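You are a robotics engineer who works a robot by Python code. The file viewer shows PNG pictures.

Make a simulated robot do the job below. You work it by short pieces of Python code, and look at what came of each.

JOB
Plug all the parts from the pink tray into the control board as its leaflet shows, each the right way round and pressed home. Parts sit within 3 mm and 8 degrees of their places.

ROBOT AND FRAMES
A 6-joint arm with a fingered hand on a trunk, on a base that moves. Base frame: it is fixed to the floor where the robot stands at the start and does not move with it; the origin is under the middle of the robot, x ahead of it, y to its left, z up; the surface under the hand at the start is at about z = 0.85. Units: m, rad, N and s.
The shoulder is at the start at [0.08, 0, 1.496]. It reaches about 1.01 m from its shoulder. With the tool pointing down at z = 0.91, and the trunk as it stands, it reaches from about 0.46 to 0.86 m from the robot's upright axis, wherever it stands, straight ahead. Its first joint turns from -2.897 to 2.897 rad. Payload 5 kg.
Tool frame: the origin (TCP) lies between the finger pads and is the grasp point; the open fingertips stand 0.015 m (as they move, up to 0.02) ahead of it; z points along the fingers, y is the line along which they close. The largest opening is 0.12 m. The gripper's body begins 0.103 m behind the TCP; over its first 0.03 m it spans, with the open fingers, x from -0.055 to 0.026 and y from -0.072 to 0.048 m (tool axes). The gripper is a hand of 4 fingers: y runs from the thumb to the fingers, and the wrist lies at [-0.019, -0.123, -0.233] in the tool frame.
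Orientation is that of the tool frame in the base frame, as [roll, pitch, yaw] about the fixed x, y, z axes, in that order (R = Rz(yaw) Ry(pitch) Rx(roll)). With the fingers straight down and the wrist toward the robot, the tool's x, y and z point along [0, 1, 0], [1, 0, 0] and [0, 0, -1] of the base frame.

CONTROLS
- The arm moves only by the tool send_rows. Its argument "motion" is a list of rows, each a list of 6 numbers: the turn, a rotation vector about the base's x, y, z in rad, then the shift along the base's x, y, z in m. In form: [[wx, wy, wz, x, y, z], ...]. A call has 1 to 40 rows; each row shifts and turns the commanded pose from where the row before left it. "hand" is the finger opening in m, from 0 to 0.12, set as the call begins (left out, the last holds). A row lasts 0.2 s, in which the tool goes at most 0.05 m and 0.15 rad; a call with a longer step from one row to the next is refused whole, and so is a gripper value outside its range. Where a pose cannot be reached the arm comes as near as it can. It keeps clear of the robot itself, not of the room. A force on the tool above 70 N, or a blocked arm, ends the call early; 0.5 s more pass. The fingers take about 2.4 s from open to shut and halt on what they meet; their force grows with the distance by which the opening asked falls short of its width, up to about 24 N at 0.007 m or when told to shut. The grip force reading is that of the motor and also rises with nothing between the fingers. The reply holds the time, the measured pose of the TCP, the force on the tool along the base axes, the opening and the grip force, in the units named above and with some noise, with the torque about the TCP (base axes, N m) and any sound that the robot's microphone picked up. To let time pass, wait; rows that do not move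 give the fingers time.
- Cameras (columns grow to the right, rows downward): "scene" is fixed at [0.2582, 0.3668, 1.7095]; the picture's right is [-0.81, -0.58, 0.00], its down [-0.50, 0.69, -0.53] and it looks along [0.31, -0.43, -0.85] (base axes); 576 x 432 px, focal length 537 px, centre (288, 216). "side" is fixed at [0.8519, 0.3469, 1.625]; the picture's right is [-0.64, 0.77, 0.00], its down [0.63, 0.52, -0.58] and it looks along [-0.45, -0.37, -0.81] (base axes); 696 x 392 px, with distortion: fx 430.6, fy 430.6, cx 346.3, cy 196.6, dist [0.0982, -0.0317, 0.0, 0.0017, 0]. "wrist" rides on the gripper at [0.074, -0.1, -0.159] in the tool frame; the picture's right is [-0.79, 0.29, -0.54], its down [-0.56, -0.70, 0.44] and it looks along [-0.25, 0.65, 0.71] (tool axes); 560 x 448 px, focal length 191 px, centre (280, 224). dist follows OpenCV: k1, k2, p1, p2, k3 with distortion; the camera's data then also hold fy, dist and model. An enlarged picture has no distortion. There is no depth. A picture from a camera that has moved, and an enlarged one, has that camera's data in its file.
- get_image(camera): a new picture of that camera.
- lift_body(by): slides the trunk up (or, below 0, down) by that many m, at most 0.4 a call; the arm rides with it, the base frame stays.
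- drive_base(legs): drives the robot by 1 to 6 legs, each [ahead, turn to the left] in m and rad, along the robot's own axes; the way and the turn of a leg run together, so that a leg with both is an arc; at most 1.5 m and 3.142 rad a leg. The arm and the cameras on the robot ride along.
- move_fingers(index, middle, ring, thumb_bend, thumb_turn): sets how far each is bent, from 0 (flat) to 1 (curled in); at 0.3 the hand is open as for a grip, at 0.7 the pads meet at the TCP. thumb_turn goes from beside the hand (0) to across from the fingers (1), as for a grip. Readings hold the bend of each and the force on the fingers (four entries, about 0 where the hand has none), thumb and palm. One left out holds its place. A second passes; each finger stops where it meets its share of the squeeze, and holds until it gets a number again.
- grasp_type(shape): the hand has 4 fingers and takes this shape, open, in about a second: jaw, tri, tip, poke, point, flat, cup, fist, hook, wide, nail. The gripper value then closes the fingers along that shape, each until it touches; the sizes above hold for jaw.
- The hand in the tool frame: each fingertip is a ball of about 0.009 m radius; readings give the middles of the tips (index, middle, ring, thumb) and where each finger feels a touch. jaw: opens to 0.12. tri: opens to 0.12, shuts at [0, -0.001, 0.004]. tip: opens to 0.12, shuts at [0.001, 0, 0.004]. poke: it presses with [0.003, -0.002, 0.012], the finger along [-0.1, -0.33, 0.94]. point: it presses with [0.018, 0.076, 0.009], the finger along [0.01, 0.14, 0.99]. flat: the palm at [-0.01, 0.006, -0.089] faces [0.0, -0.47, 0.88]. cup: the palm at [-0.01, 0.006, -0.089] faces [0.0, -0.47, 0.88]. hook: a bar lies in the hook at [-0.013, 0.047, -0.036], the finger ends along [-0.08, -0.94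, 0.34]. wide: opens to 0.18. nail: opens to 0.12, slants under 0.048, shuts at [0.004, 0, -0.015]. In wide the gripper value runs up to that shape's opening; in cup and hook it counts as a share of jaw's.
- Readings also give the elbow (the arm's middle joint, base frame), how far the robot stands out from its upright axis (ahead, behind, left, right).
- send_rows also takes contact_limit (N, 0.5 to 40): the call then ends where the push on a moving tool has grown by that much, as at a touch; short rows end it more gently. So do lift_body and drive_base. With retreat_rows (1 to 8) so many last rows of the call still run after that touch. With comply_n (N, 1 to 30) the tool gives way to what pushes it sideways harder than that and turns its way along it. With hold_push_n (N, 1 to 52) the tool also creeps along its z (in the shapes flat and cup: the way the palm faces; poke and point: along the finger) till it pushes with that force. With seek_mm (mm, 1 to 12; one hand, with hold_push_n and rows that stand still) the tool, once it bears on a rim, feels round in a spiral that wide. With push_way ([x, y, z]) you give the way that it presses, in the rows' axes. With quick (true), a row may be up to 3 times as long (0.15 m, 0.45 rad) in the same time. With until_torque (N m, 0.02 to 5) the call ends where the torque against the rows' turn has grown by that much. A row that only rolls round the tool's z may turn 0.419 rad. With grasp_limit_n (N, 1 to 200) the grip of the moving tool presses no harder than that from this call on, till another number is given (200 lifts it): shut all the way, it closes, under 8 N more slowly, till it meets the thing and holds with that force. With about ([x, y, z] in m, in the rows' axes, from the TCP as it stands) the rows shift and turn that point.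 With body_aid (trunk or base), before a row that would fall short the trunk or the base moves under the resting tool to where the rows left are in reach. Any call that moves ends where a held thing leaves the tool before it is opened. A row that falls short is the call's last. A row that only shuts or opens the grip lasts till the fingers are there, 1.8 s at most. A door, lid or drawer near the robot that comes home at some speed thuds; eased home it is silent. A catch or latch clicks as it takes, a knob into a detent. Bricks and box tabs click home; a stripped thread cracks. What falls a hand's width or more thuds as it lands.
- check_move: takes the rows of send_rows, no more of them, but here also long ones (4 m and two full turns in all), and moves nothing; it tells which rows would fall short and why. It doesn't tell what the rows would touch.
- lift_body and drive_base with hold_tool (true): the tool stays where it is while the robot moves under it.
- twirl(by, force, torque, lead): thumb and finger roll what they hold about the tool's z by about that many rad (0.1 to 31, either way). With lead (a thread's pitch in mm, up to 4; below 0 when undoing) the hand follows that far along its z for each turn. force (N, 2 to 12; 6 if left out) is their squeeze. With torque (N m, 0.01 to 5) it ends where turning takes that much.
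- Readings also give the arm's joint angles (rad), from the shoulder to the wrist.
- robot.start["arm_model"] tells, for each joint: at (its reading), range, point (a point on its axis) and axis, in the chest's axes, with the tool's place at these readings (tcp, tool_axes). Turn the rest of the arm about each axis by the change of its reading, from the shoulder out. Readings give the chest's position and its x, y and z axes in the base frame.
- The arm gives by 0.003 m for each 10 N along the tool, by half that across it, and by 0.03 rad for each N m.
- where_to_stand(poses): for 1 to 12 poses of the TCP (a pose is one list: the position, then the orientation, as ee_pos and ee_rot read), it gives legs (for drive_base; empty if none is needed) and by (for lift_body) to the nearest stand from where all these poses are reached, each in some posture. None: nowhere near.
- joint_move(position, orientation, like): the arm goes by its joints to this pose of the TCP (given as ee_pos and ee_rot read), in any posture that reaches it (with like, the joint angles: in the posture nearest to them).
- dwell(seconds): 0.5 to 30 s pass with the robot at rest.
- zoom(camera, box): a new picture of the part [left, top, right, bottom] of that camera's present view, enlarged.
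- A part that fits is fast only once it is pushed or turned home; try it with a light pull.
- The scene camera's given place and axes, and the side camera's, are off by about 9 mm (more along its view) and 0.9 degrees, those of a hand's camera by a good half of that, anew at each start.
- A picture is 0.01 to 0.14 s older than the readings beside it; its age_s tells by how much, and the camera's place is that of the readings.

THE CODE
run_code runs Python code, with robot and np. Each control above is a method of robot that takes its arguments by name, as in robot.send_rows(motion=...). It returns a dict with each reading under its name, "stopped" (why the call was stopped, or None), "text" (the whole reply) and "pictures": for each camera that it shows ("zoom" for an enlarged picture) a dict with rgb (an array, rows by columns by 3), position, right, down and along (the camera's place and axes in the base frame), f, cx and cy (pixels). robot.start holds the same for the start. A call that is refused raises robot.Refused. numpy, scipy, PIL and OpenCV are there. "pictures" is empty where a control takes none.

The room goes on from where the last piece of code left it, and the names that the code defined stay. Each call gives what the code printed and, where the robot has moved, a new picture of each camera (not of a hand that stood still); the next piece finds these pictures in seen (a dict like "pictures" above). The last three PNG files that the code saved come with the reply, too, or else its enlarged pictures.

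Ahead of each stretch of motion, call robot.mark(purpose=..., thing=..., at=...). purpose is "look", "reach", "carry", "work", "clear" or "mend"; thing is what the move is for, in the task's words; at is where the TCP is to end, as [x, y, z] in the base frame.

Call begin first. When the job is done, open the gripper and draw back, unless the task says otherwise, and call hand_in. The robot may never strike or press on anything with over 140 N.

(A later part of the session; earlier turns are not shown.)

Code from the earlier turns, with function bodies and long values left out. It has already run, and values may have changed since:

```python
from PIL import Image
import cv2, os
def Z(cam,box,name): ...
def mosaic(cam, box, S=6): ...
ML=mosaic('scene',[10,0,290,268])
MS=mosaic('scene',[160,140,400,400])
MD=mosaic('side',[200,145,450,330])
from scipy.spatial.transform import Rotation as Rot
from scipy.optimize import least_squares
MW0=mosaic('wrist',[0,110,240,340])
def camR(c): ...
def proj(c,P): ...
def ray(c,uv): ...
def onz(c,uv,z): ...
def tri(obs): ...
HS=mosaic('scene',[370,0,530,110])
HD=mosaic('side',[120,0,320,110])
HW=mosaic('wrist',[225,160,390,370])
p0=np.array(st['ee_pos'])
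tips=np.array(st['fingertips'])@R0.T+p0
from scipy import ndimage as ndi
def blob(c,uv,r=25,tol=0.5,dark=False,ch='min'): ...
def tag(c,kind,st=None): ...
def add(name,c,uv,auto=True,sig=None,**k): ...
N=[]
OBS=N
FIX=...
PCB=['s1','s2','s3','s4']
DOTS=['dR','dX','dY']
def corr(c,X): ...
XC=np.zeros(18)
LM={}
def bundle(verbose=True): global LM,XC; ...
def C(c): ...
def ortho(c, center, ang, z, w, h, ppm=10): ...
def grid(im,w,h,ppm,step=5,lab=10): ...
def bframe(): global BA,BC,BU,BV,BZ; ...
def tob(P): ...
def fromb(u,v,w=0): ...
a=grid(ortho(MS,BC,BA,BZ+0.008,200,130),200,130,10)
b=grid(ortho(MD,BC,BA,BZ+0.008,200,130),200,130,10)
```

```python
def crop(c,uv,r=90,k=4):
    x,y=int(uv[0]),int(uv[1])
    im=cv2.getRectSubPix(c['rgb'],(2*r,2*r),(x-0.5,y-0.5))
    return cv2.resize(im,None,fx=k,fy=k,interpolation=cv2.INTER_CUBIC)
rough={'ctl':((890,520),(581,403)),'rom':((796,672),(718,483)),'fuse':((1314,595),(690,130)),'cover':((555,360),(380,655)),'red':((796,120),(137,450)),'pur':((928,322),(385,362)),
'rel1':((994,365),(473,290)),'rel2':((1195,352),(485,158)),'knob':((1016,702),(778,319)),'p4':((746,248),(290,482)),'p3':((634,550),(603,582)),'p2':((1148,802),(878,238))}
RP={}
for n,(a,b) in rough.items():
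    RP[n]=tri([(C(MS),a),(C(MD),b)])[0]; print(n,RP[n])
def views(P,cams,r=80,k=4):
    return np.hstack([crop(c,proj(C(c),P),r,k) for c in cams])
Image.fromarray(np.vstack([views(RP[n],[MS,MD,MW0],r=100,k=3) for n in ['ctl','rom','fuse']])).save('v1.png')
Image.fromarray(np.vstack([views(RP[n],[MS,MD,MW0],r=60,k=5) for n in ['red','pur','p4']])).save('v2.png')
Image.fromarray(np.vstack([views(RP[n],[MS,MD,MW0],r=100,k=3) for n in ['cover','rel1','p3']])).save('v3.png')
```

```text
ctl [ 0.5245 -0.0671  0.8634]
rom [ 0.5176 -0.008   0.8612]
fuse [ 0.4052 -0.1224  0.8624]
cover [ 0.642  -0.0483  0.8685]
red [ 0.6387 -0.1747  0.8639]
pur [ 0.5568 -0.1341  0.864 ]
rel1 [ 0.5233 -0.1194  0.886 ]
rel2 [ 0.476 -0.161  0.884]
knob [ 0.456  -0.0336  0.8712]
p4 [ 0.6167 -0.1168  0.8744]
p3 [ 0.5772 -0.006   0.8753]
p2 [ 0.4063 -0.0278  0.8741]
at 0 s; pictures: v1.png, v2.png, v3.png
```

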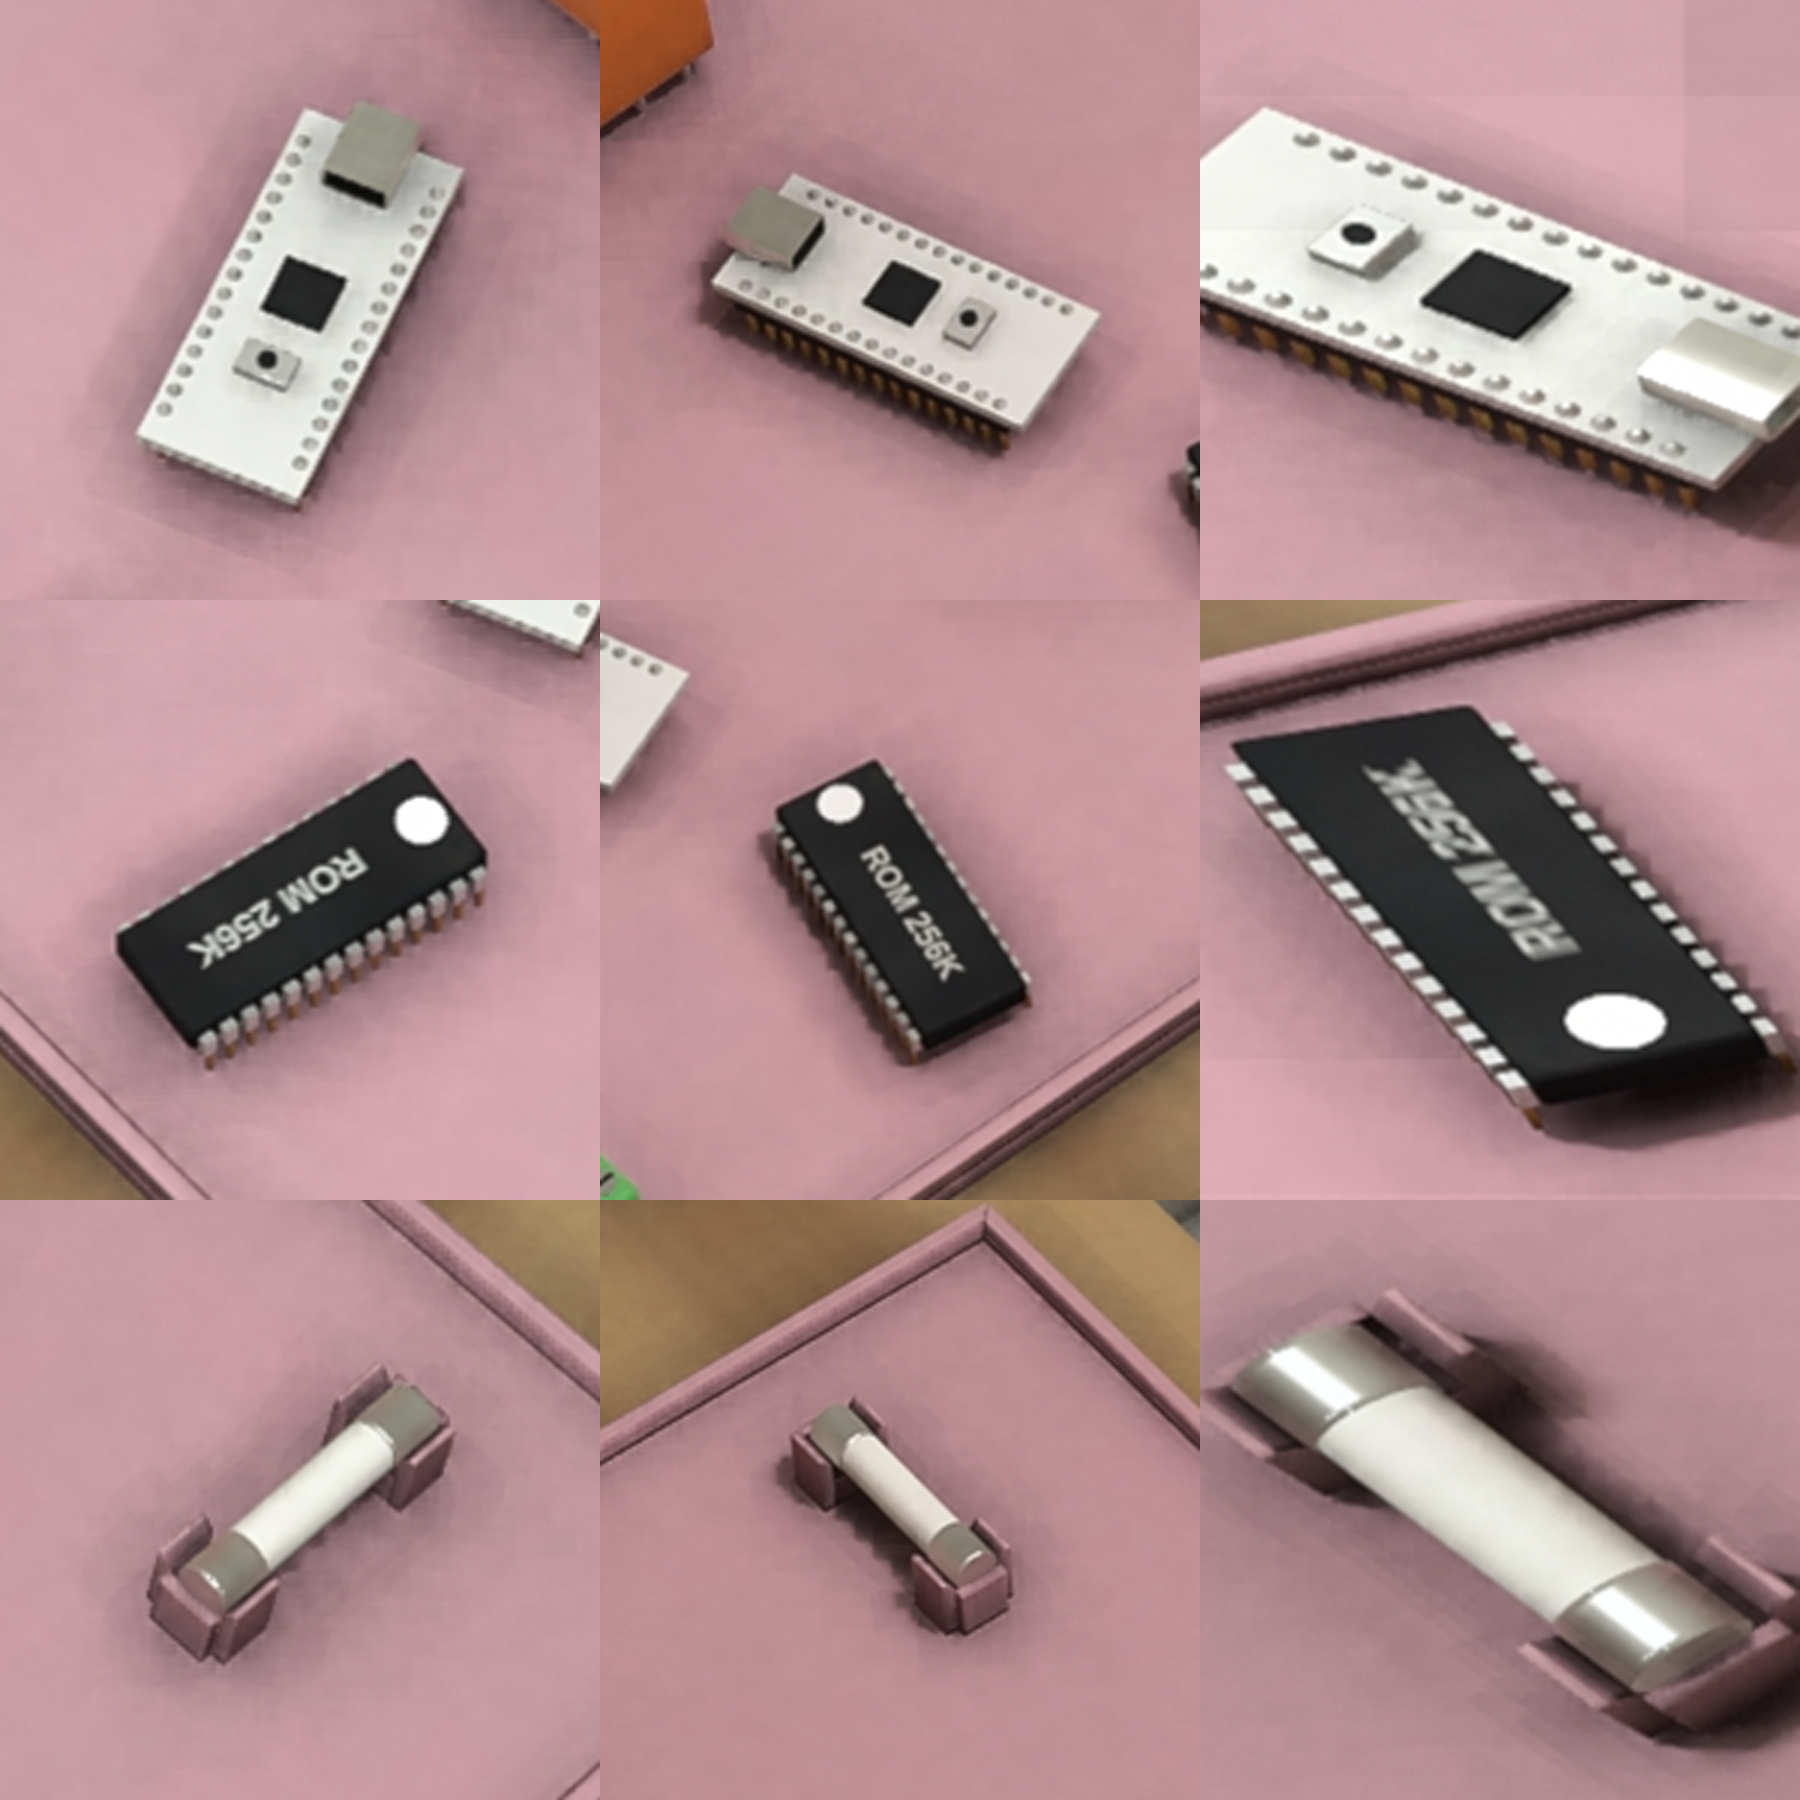

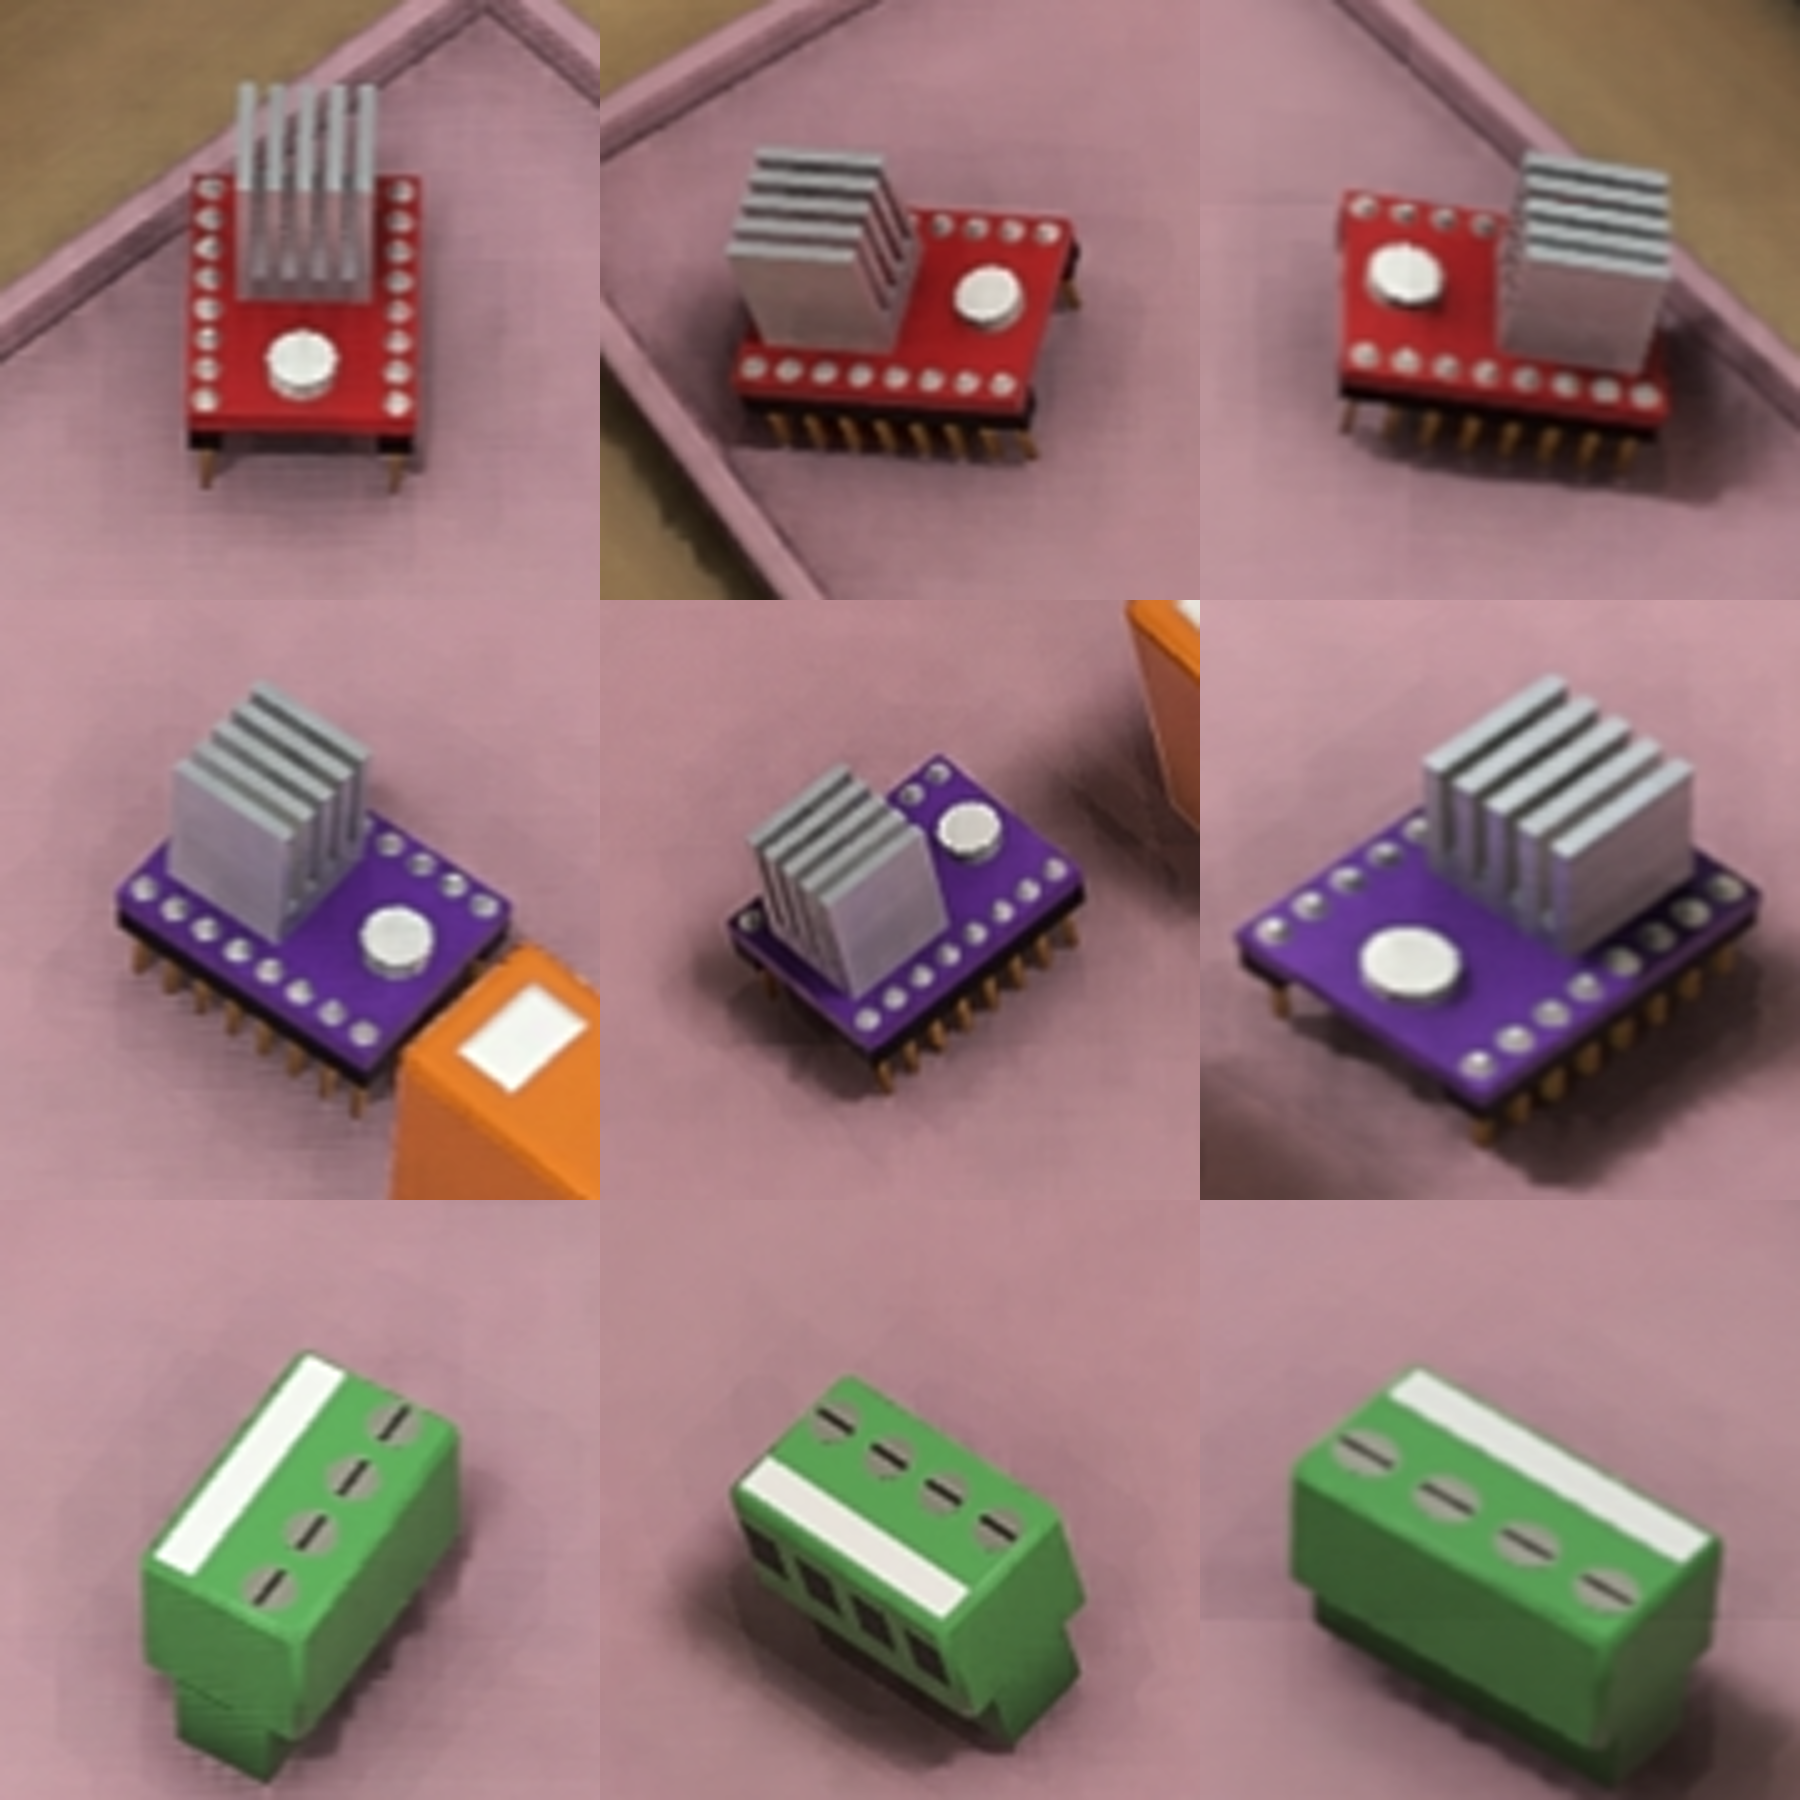

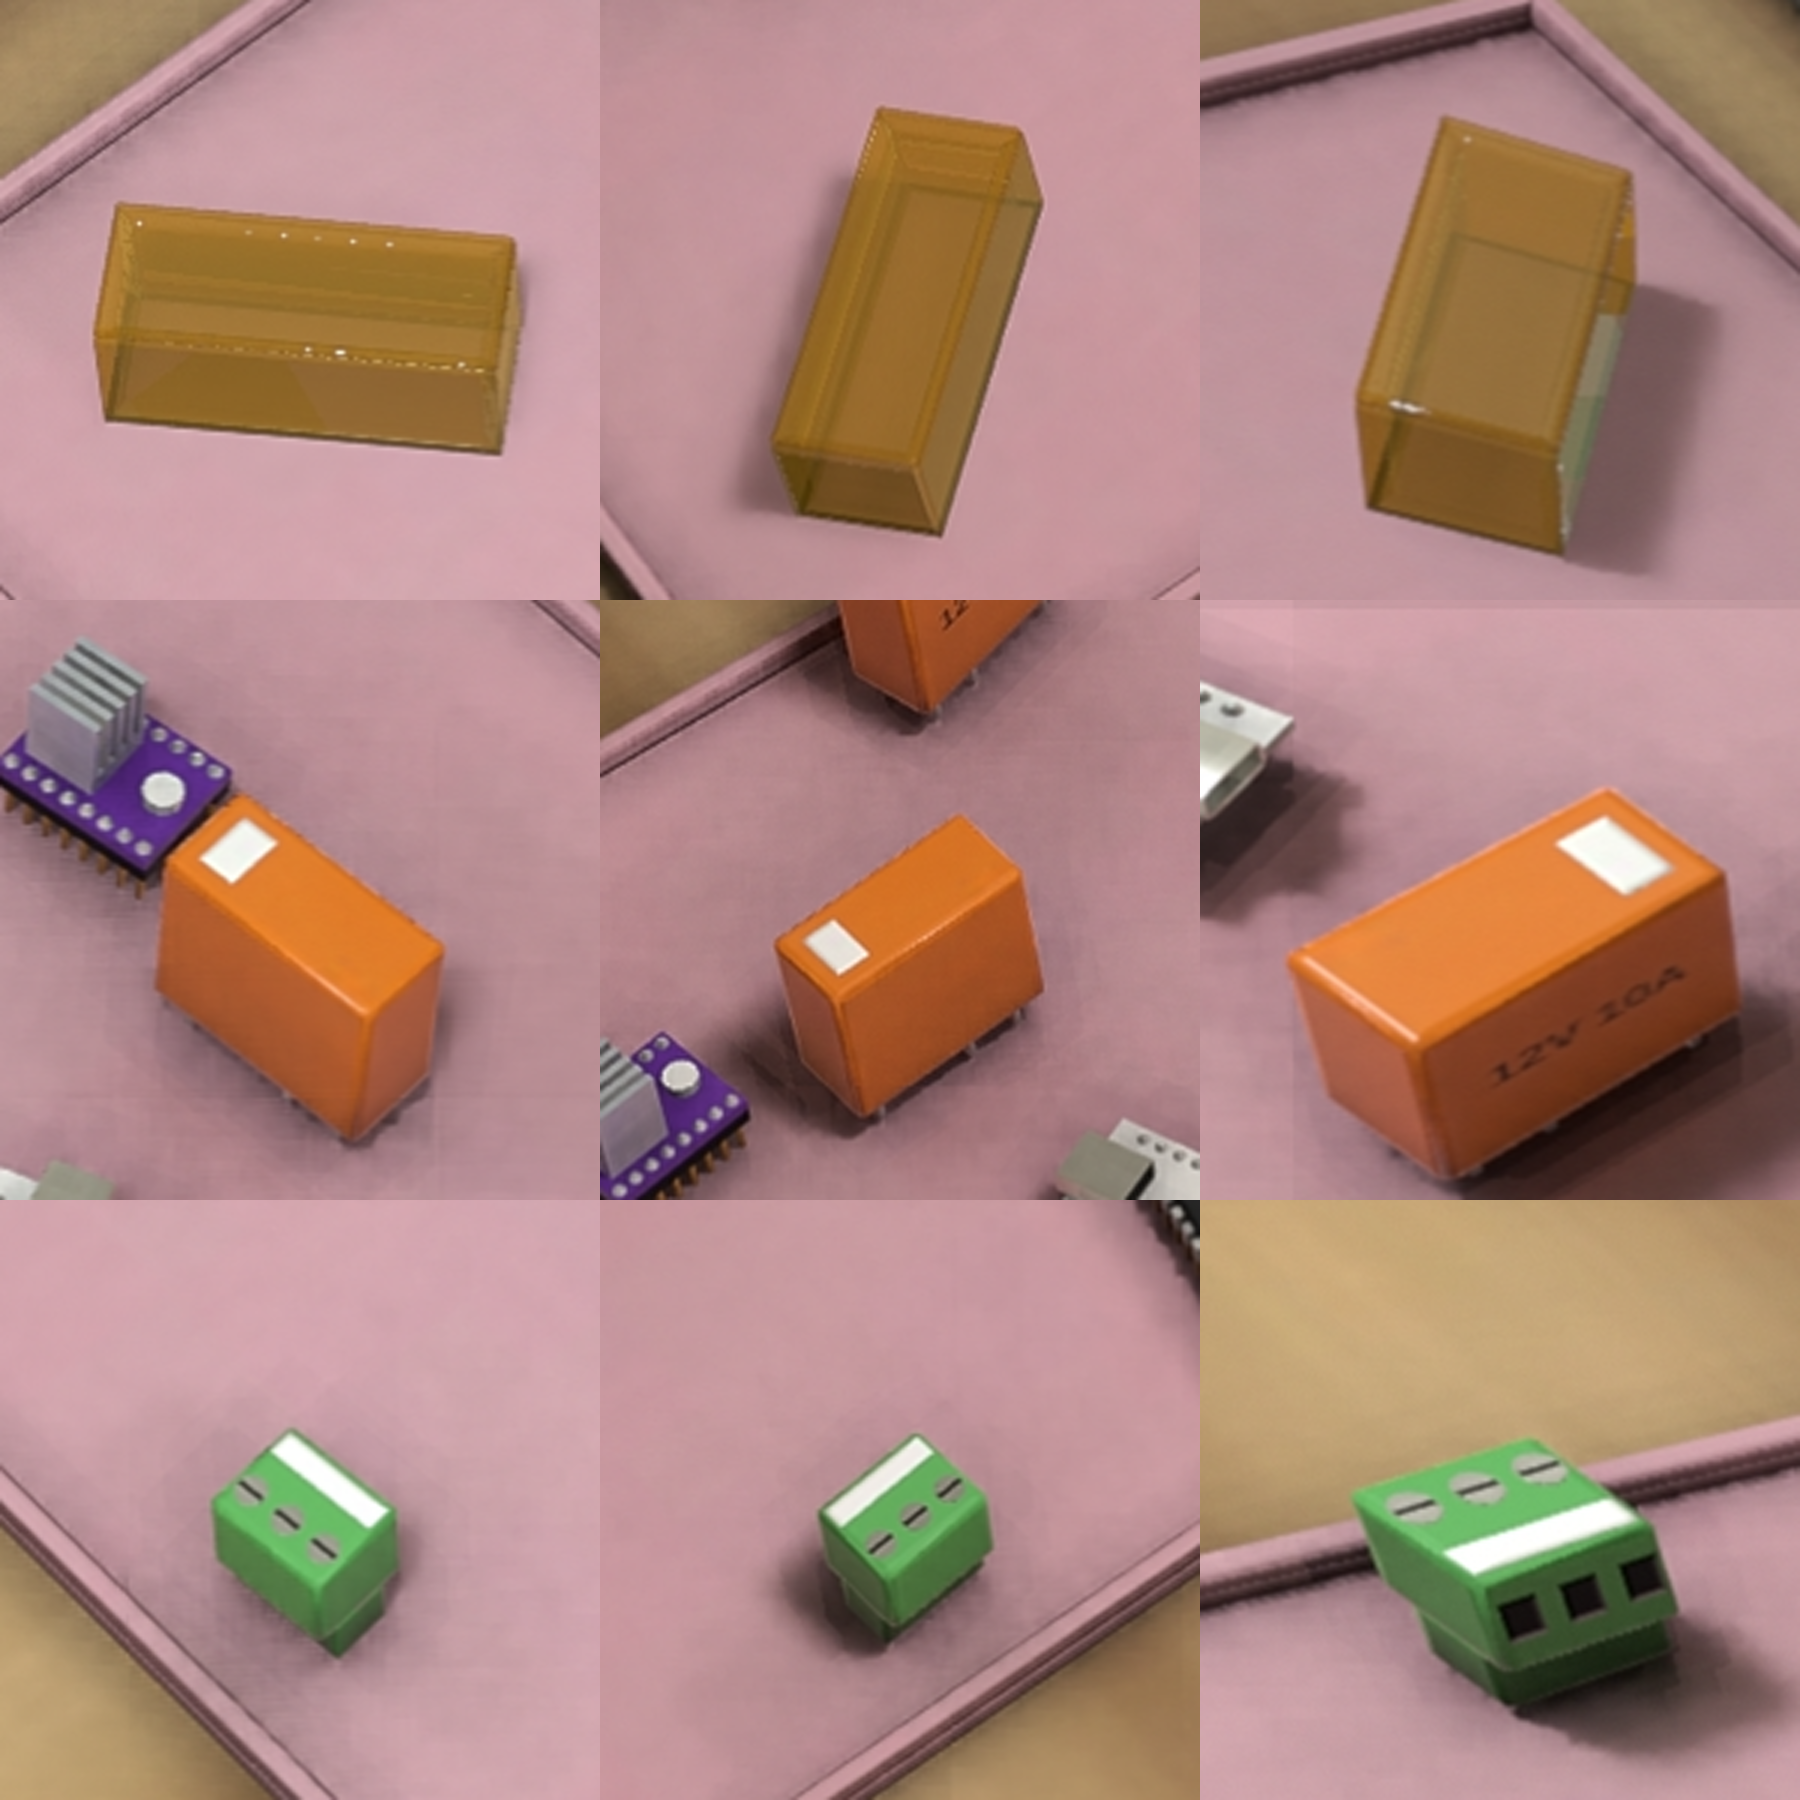

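```python
CAMS=[MS,MD,MW0]
def vp(n,r,k,*pts):
    obs=[]
    for X,Y in pts:
        i=int(X//600); c=CAMS[i]; uv=proj(C(c),RP[n])
        obs.append((c,np.array([int(uv[0])-r+(X-600*i)/k,int(uv[1])-r+(Y%600)/k])))
    return obs
PO={}
def T(n,r,k,label,*pts):
    obs=vp(n,r,k,*pts); PO[n,label]=obs
    P,e=tri([(C(c),u) for c,u in obs]); print(n,label,P,np.round(e,2)); return P
T('ctl',100,3,'a',(306,108),(712,283),(1712,481));T('ctl',100,3,'b',(465,170),(793,173));T('ctl',100,3,'c',(299,499),(1100,313),(1265,107));T('ctl',100,3,'d',(137,434),(1023,427))
T('ctl',100,3,'btn',(267,359),(968,318),(1358,233))
T('rom',100,3,'a',(412,757),(777,806),(1783,1045));T('rom',100,3,'c',(192,1033),(1026,985),(1233,742));T('rom',100,3,'pin',(209,1068),(1029,1006)); T('rom',100,3,'pin2',(479,905),(1539,1129))
T('cover',100,3,'a',(118,203),(772,443),(1633,170));T('cover',100,3,'b',(516,237),(879,106),(1560,445));T('cover',100,3,'c',(499,370),(1022,127),(1357,402));T('cover',100,3,'d',(94,338),(919,462),(1443,116))
T('cover',100,3,'cb',(501,456),(1044,203),(1366,507));T('cover',100,3,'db',(105,421),(942,537))
T('red',60,5,'p1',(208,188),(753,368),(1645,394));T('red',60,5,'p2',(204,401),(1002,384),(1364,207));T('red',60,5,'p3',(398,404),(1047,232),(1364,354))
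T('red',60,5,'h1',(238,83),(728,252),(1670,176));T('red',60,5,'h2',(377,190),(882,156),(1525,262));T('red',60,5,'pin',(394,492),(1078,308),(1346,433))
T('pur',60,5,'p1',(143,888),(867,1019));T('pur',60,5,'p2',(364,1034),(1056,869),(1273,930));T('pur',60,5,'p3',(484,905),(937,774),(1478,1063))
T('rel1',100,3,'a',(166,854),(840,996),(1608,787));T('rel1',100,3,'b',(371,1013),(1021,868),(1287,957));T('rel1',100,3,'c',(445,946),(961,813),(1420,1042));T('rel1',100,3,'d',(242,793),(774,943),(1727,873))
T('rel1',100,3,'bb',(354,1143),(1044,990),(1327,1098))
T('p4',60,5,'s1',(394,1423),(834,1422),(1605,1590));T('p4',60,5,'s4',(270,1587),(998,1528),(1365,1451));T('p4',60,5,'w1',(153,1555),(944,1618),(1418,1369));T('p4',60,5,'w2',(308,1354),(739,1485),(1712,1539))
T('p4',60,5,'c',(298,1640),(1059,1510),(1291,1470));T('p4',60,5,'cb',(296,1740),(1086,1603),(1293,1582));T('p4',60,5,'cbb',(268,1783),(1081,1671),(1314,1622))
T('p3',100,3,'s1',(250,1491),(879,1544),(1540,1468));T('p3',100,3,'s3',(324,1548),(950,1489),(1414,1508))
Image.fromarray(np.vstack([views(RP[n],[MS,MD,MW0],r=60 if n=='p2' else 100,k=5 if n=='p2' else 3) for n in ['rel2','knob','p2']])).save('v1.png')
```

```text
ctl a [ 0.532  -0.0876  0.8582] [6.93 3.36 9.84]
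ctl b [ 0.5196 -0.0897  0.8641] [0. 0.]
ctl c [ 0.5165 -0.0462  0.8701] [6.94 3.28 9.76]
ctl d [ 0.5287 -0.0436  0.8643] [0.13 0.13]
ctl btn [ 0.5225 -0.0579  0.8663] [0.03 0.05 0.04]
rom a [ 0.518  -0.0281  0.8617] [0.33 0.71 0.64]
rom c [0.5175 0.011  0.8626] [0.12 0.1  0.06]
rom pin [0.516  0.0099 0.8548] [0.02 0.02]
rom pin2 [ 0.505  -0.0213  0.8546] [0.02 0.02]
cover a [ 0.6641 -0.0448  0.872 ] [0.17 0.21 0.2 ]
cover b [ 0.6276 -0.0663  0.8722] [0.27 0.23 0.41]
cover c [ 0.619  -0.0523  0.8714] [0.11 0.12 0.16]
cover d [ 0.6556 -0.0306  0.8718] [0.31 0.19 0.28]
cover cb [ 0.6192 -0.0519  0.8549] [0.12 0.1  0.1 ]
cover db [ 0.6558 -0.0306  0.8548] [0.07 0.07]
red p1 [ 0.6483 -0.1831  0.8566] [4.18 1.27 3.45]
red p2 [ 0.6389 -0.164   0.8643] [0.1  0.1  0.04]
red p3 [ 0.6284 -0.1712  0.8645] [0.07 0.06 0.04]
red h1 [ 0.6472 -0.1794  0.8761] [0.17 0.22 0.18]
red h2 [ 0.6347 -0.1773  0.8759] [0.24 0.18 0.3 ]
red pin [ 0.6285 -0.1713  0.8546] [0.04 0.06 0.07]
pur p1 [ 0.5656 -0.1286  0.8644] [0.01 0.01]
pur p2 [ 0.5478 -0.1277  0.8644] [0.04 0.06 0.04]
pur p3 [ 0.5473 -0.1404  0.8643] [0.09 0.08 0.07]
rel1 a [ 0.5378 -0.116   0.8854] [0.49 0.52 0.28]
rel1 b [ 0.5103 -0.1127  0.8852] [0.09 0.12 0.04]
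rel1 c [ 0.5091 -0.1242  0.885 ] [0.29 0.29 0.54]
rel1 d [ 0.5367 -0.1278  0.8846] [0.12 0.04 0.12]
rel1 bb [ 0.5103 -0.1125  0.8602] [0.05 0.07 0.11]
p4 s1 [ 0.6153 -0.1249  0.8748] [0.09 0.06 0.11]
p4 s4 [ 0.6141 -0.1097  0.8749] [0.06 0.04 0.02]
p4 w1 [ 0.6215 -0.1073  0.8749] [0.12 0.16 0.09]
p4 w2 [ 0.6231 -0.1261  0.8747] [0.04 0.05 0.03]
p4 c [ 0.6103 -0.1078  0.8743] [0.11 0.05 0.07]
p4 cb [ 0.6106 -0.1079  0.8626] [0.14 0.11 0.08]
p4 cbb [ 0.6128 -0.1077  0.8563] [0.12 0.1  0.08]
p3 s1 [ 0.5825 -0.0043  0.8748] [0.09 0.13 0.06]
p3 s3 [ 0.5724 -0.0032  0.8747] [0.12 0.1  0.05]
at 0 s; pictures: v1.png
```

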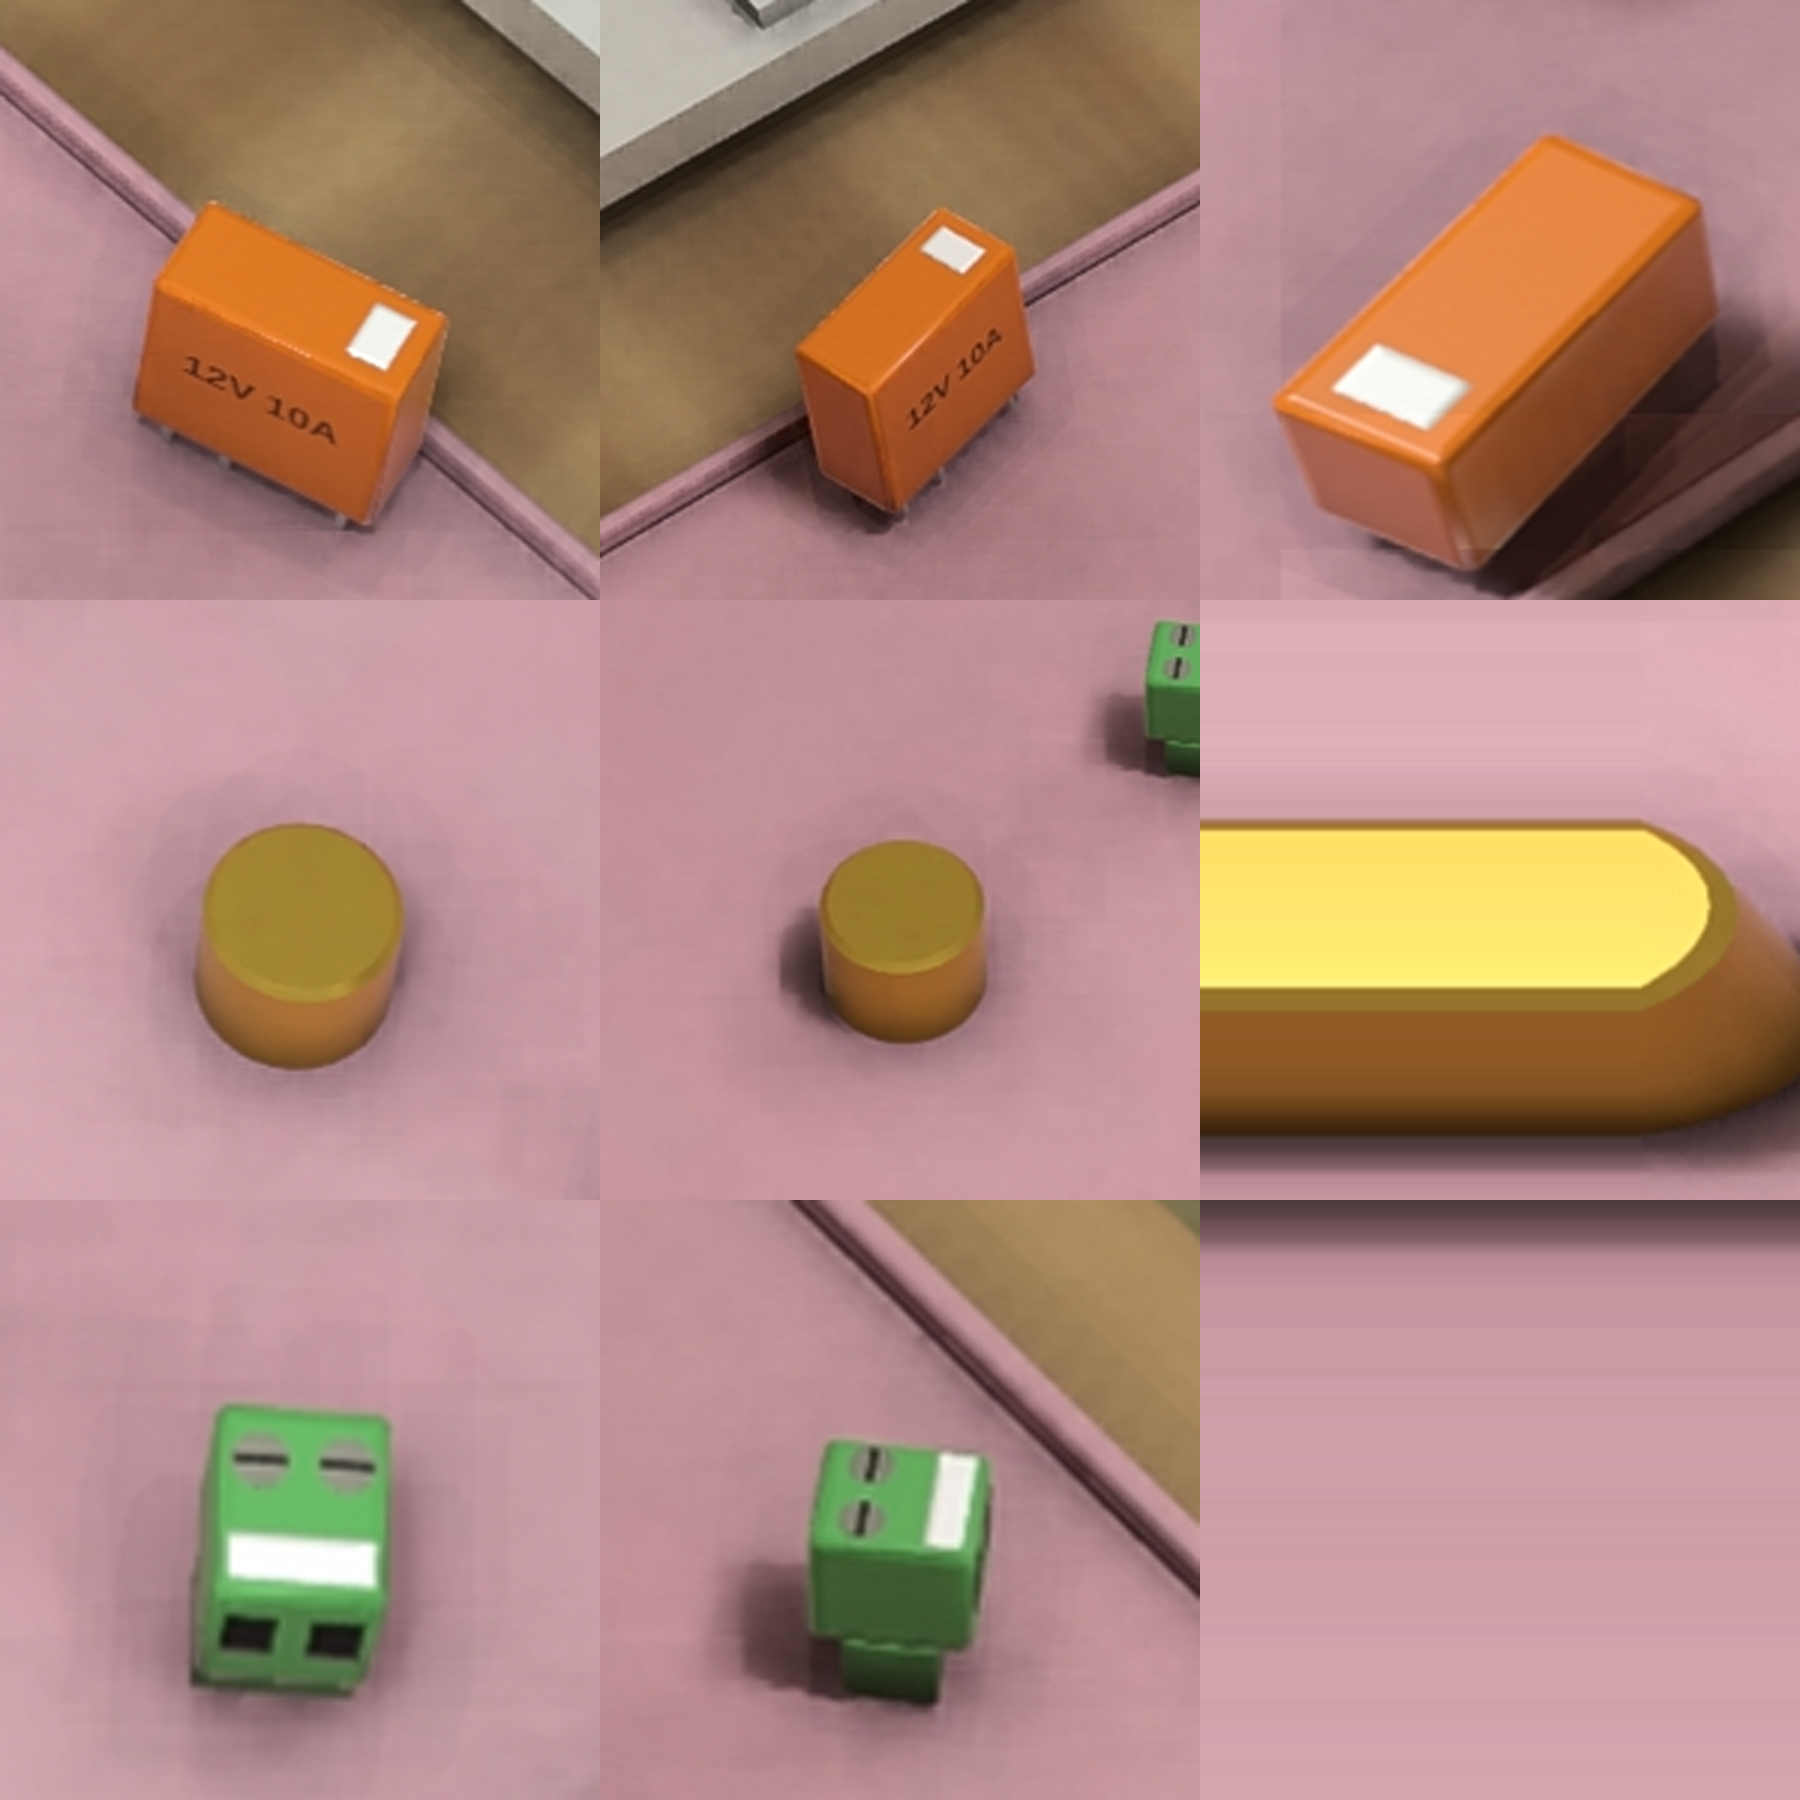

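```python
AM=robot.start['arm_model']
AQ=np.array(AM['at']);AP=np.array(AM['point']);AA=np.array(AM['axis']);RNG=np.array(AM['range'])
JI=[0,1,3,4,5,6]
T0R=np.array(AM['tool_axes']).T; T0p=np.array(AM['tcp'])
CH=np.array(robot.start['chest position'])
def fk(q,ch=None,pts=False):
    ch=CH if ch is None else ch
    R=np.eye(3);t=np.zeros(3);J=[];PT=[]
    for i in JI:
        a=R@AA[i]/np.linalg.norm(AA[i]);p=R@AP[i]+t
        J.append((a,p));PT.append(p+ch)
        Q=Rot.from_rotvec(a*(q[i]-AQ[i])).as_matrix()
        R=Q@R;t=Q@(t-p)+p
    P=R@T0p+t
    Jm=np.array([np.r_[np.cross(a,P-p),a] for a,p in J]).T
    if pts: return P+ch,R@T0R,Jm,np.array(PT)
    return P+ch,R@T0R,Jm
def Rdown(h):
    # tool y heading h (deg), z down
    a=np.radians(h);y=np.array([np.cos(a),np.sin(a),0]);z=np.array([0,0,-1.]);return np.array([np.cross(y,z),y,z]).T
def ik(P,R,q0,ch=None,it=60):
    q=np.array(q0,float)
    for k in range(it):
        p,r,J=fk(q,ch)
        e=np.r_[P-p,Rot.from_matrix(R@r.T).as_rotvec()]
        if np.linalg.norm(e)<1e-5: break
        dq=J.T@np.linalg.solve(J@J.T+1e-5*np.eye(6),e); dq*=min(1,0.3/np.abs(dq).max())
        q[JI]+=dq
    return q,np.linalg.norm(e)
def margin(q): return np.min(np.minimum(q-RNG[:,0],RNG[:,1]-q)[JI])
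def follow(q,P0,h0,P1,h1,ch=None,n=None):
    n=n or int(max(abs(h1-h0)/8,np.linalg.norm(np.array(P1)-P0)/0.03,1))
    out=[]
    for s in np.linspace(0,1,n+1)[1:]:
        q,e=ik(np.array(P0)*(1-s)+np.array(P1)*s,Rdown(h0*(1-s)+h1*s),q,ch)
        out.append((q,e))
    return out
for nm,P in [('ctl',[0.524,-0.067,0.87]),('sock',fromb(-62,-40,15))]:
    q=follow(AQ,p0,0,P,0)[-1][0]
    for sg in (1,-1):
        qq=q
        for h in range(0,200,20):
            qq,e=follow(qq,np.array(P),sg*max(h-20,0),P,sg*h)[-1]
            print(nm,sg*h,qq[JI].round(2),round(e,4),'m',round(margin(qq),2),'elbow',fk(qq,pts=True)[3][2].round(2))
# leaflet corners
print(tri([(C(MS),(767,20)),(C(MW0),(1225,480))]))
```

```text
ctl 0 [ 0.26 -0.12  1.85  0.17 -1.11 -0.29] 0.0 m 0.72 elbow [0.07 0.   1.09]
ctl 20 [ 0.36 -0.05  1.78  0.43 -1.24 -0.75] 0.0 m 0.77 elbow [ 0.1  -0.01  1.09]
ctl 40 [ 0.42  0.04  1.68  0.58 -1.43 -1.11] 0.0 m 0.58 elbow [ 0.13 -0.02  1.09]
ctl 60 [ 0.43  0.14  1.55  0.64 -1.61 -1.42] 0.0 m 0.39 elbow [ 0.17 -0.04  1.1 ]
ctl 80 [ 0.41  0.25  1.41  0.64 -1.78 -1.7 ] 0.0 m 0.23 elbow [ 0.21 -0.06  1.11]
ctl 100 [ 0.36  0.35  1.26  0.58 -1.92 -1.99] 0.0 m 0.09 elbow [ 0.25 -0.06  1.13]
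ctl 120 [ 0.3   0.44  1.13  0.47 -2.02 -2.29] 0.0 m -0.02 elbow [ 0.28 -0.06  1.14]
ctl 140 [ 0.23  0.5   1.03  0.32 -2.1  -2.6 ] 0.0 m -0.09 elbow [ 0.3  -0.05  1.16]
ctl 160 [ 0.16  0.52  0.99  0.14 -2.14 -2.91] 0.0 m -0.14 elbow [ 0.31 -0.04  1.16]
ctl 180 [ 0.08  0.51  1.01 -0.06 -2.16 -3.24] 0.0 m -0.24 elbow [ 0.31 -0.02  1.16]
ctl 0 [ 0.26 -0.12  1.85  0.17 -1.11 -0.29] 0.0 m 0.72 elbow [0.07 0.   1.09]
ctl -20 [ 0.13 -0.14  1.87 -0.15 -1.1   0.24] 0.0 m 0.7 elbow [0.06 0.   1.09]
ctl -40 [ 0.01 -0.11  1.84 -0.42 -1.23  0.73] 0.0 m 0.73 elbow [ 0.08 -0.    1.09]
ctl -60 [-0.08 -0.03  1.76 -0.58 -1.44  1.12] 0.0 m 0.56 elbow [0.11 0.   1.09]
ctl -80 [-0.13  0.06  1.65 -0.65 -1.66  1.45] 0.0 m 0.35 elbow [0.14 0.01 1.09]
ctl -100 [-0.13  0.17  1.52 -0.64 -1.85  1.75] 0.0 m 0.16 elbow [0.19 0.01 1.1 ]
ctl -120 [-0.1   0.28  1.37 -0.57 -2.    2.05] 0.0 m 0.01 elbow [0.23 0.01 1.12]
ctl -140 [-0.05  0.38  1.22 -0.43 -2.1   2.37] 0.0 m -0.09 elbow [0.27 0.01 1.13]
ctl -160 [ 0.01  0.45  1.1  -0.26 -2.15  2.71] 0.0 m -0.15 elbow [ 0.29 -0.    1.15]
ctl -180 [ 0.08  0.51  1.01 -0.06 -2.16  3.04] 0.0 m -0.16 elbow [ 0.31 -0.02  1.16]
sock 0 [-0.64 -0.09  1.88 -0.39 -1.26  0.66] 0.0 m 0.69 elbow [ 0.08 -0.    1.09]
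sock 20 [-0.51 -0.12  1.9  -0.11 -1.14  0.18] 0.0 m 0.66 elbow [ 0.07 -0.01  1.09]
sock 40 [-0.39 -0.1   1.88  0.2  -1.17 -0.33] 0.0 m 0.69 elbow [ 0.08 -0.    1.09]
sock 60 [-0.29 -0.03  1.81  0.44 -1.3  -0.77] 0.0 m 0.7 elbow [0.11 0.01 1.09]
sock 80 [-0.24  0.07  1.7   0.58 -1.49 -1.12] 0.0 m 0.52 elbow [0.14 0.01 1.09]
sock 100 [-0.24  0.17  1.57  0.65 -1.67 -1.42] 0.0 m 0.34 elbow [0.18 0.02 1.1 ]
sock 120 [-0.26  0.28  1.42  0.65 -1.83 -1.71] 0.0 m 0.17 elbow [0.22 0.04 1.12]
sock 140 [-0.31  0.38  1.28  0.58 -1.97 -1.99] 0.0 m 0.04 elbow [0.26 0.05 1.13]
sock 160 [-0.37  0.46  1.15  0.47 -2.07 -2.3 ] 0.0 m -0.07 elbow [0.28 0.08 1.15]
sock 180 [-0.44  0.51  1.06  0.31 -2.15 -2.61] 0.0 m -0.14 elbow [0.29 0.1  1.16]
sock 0 [-0.64 -0.09  1.88 -0.39 -1.26  0.66] 0.0 m 0.69 elbow [ 0.08 -0.    1.09]
sock -20 [-0.73 -0.03  1.81 -0.56 -1.46  1.05] 0.0 m 0.55 elbow [0.1  0.02 1.09]
sock -40 [-0.78  0.07  1.7  -0.65 -1.67  1.38] 0.0 m 0.34 elbow [0.13 0.05 1.09]
sock -60 [-0.79  0.18  1.56 -0.65 -1.86  1.68] 0.0 m 0.14 elbow [0.16 0.08 1.1 ]
sock -80 [-0.76  0.28  1.42 -0.59 -2.02  1.99] 0.0 m -0.01 elbow [0.19 0.1  1.12]
sock -100 [-0.72  0.38  1.27 -0.46 -2.13  2.31] 0.0 m -0.12 elbow [0.22 0.12 1.13]
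sock -120 [-0.66  0.46  1.14 -0.29 -2.19  2.65] 0.0 m -0.18 elbow [0.25 0.13 1.15]
sock -140 [-0.59  0.51  1.05 -0.08 -2.21  3.  ] 0.0 m -0.2 elbow [0.27 0.13 1.16]
sock -160 [-0.51  0.53  1.02  0.12 -2.19  3.34] 0.0 m -0.34 elbow [0.29 0.12 1.16]
sock -180 [-0.44  0.51  1.06  0.31 -2.15  3.67] 0.0 m -0.67 elbow [0.29 0.1  1.16]
(array([ 0.677 , -0.2107,  0.8546]), array([0.3683, 0.3683]))
at 0 s; pictures: none, as the robot has not moved
```

```python
def yawrange(P,ch,m=0.02):
    P=np.array(P);h0=np.degrees(np.arctan2(P[1],P[0]-0.08))
    q=follow(AQ,p0,0,P,h0,ch)[-1][0];out=[]
    for sg in (-1,1):
        qq=q;h=h0
        while abs(h-h0)<200:
            q2,e=ik(P,Rdown(h+sg*3),qq,ch)
            if e>1e-3 or margin(q2)<m: break
            qq=q2;h+=sg*3
        out.append(round(h))
    return out
for dz in (0,0.04,0.062):
    ch=CH+[0,0,dz];print('trunk',dz)
    for n in ['ctl','rom','red','p2','fuse']:
        print('  ',n,[yawrange([RP[n][0],RP[n][1],z],ch) for z in (0.868,0.92)])
    for n,(u,v) in dict(ctl=(-62,-40),rom=(0,-40),red=(-70,3),p2=(-70,44)).items():
        print('   sock',n,[yawrange(fromb(u,v,w),ch) for w in (16,50)])
s=2131/1988
A=onz(C(ML),np.array([589,1485])*s,0.852);B=onz(C(ML),np.array([1555,803])*s,0.852);print(A,B,np.linalg.norm(A-B))
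sd=robot.start['pictures']['wrist'];tag(sd,'wrist',robot.start)
print(tri([(C(ML),np.array([1238,2])*s),(C(sd),(293,76))]))
```

```text
trunk 0
   ctl [[-117, 111], [-102, 90]]
   rom [[-109, 116], [-94, 98]]
   red [[-134, 82], [-152, 100]]
   p2 [[-101, 94], [-89, 79]]
   fuse [[-117, 81], [-105, 66]]
   sock ctl [[-73, 140], [-64, 128]]
   sock rom [[-76, 128], [-67, 116]]
   sock red [[-84, 153], [-72, 135]]
   sock p2 [[-102, 192], [-81, 147]]
trunk 0.04
   ctl [[-144, 159], [-114, 105]]
   rom [[-130, 149], [-103, 110]]
   red [[-122, 70], [-140, 88]]
   p2 [[-113, 109], [-98, 91]]
   fuse [[-132, 96], [-114, 78]]
   sock ctl [[-91, 167], [-76, 143]]
   sock rom [[-88, 143], [-76, 128]]
   sock red [[-138, 195], [-87, 159]]
   sock p2 [[-126, 153], [-141, 183]]
trunk 0.062
   ctl [[-174, 159], [-123, 117]]
   rom [[-166, 170], [-112, 122]]
   red [[-113, 61], [-131, 79]]
   p2 [[-122, 121], [-104, 97]]
   fuse [[-141, 108], [-120, 84]]
   sock ctl [[-112, 200], [-85, 155]]
   sock rom [[-100, 158], [-85, 137]]
   sock red [[-138, 177], [-102, 198]]
   sock p2 [[-114, 144], [-132, 162]]
[0.7621 0.1987 0.852 ] [ 0.6777 -0.2119  0.852 ] 0.4191547707271432
(array([ 0.8193, -0.2365,  1.1163]), array([1.2817, 1.2817]))
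at 0 s; pictures: none, as the robot has not moved
```

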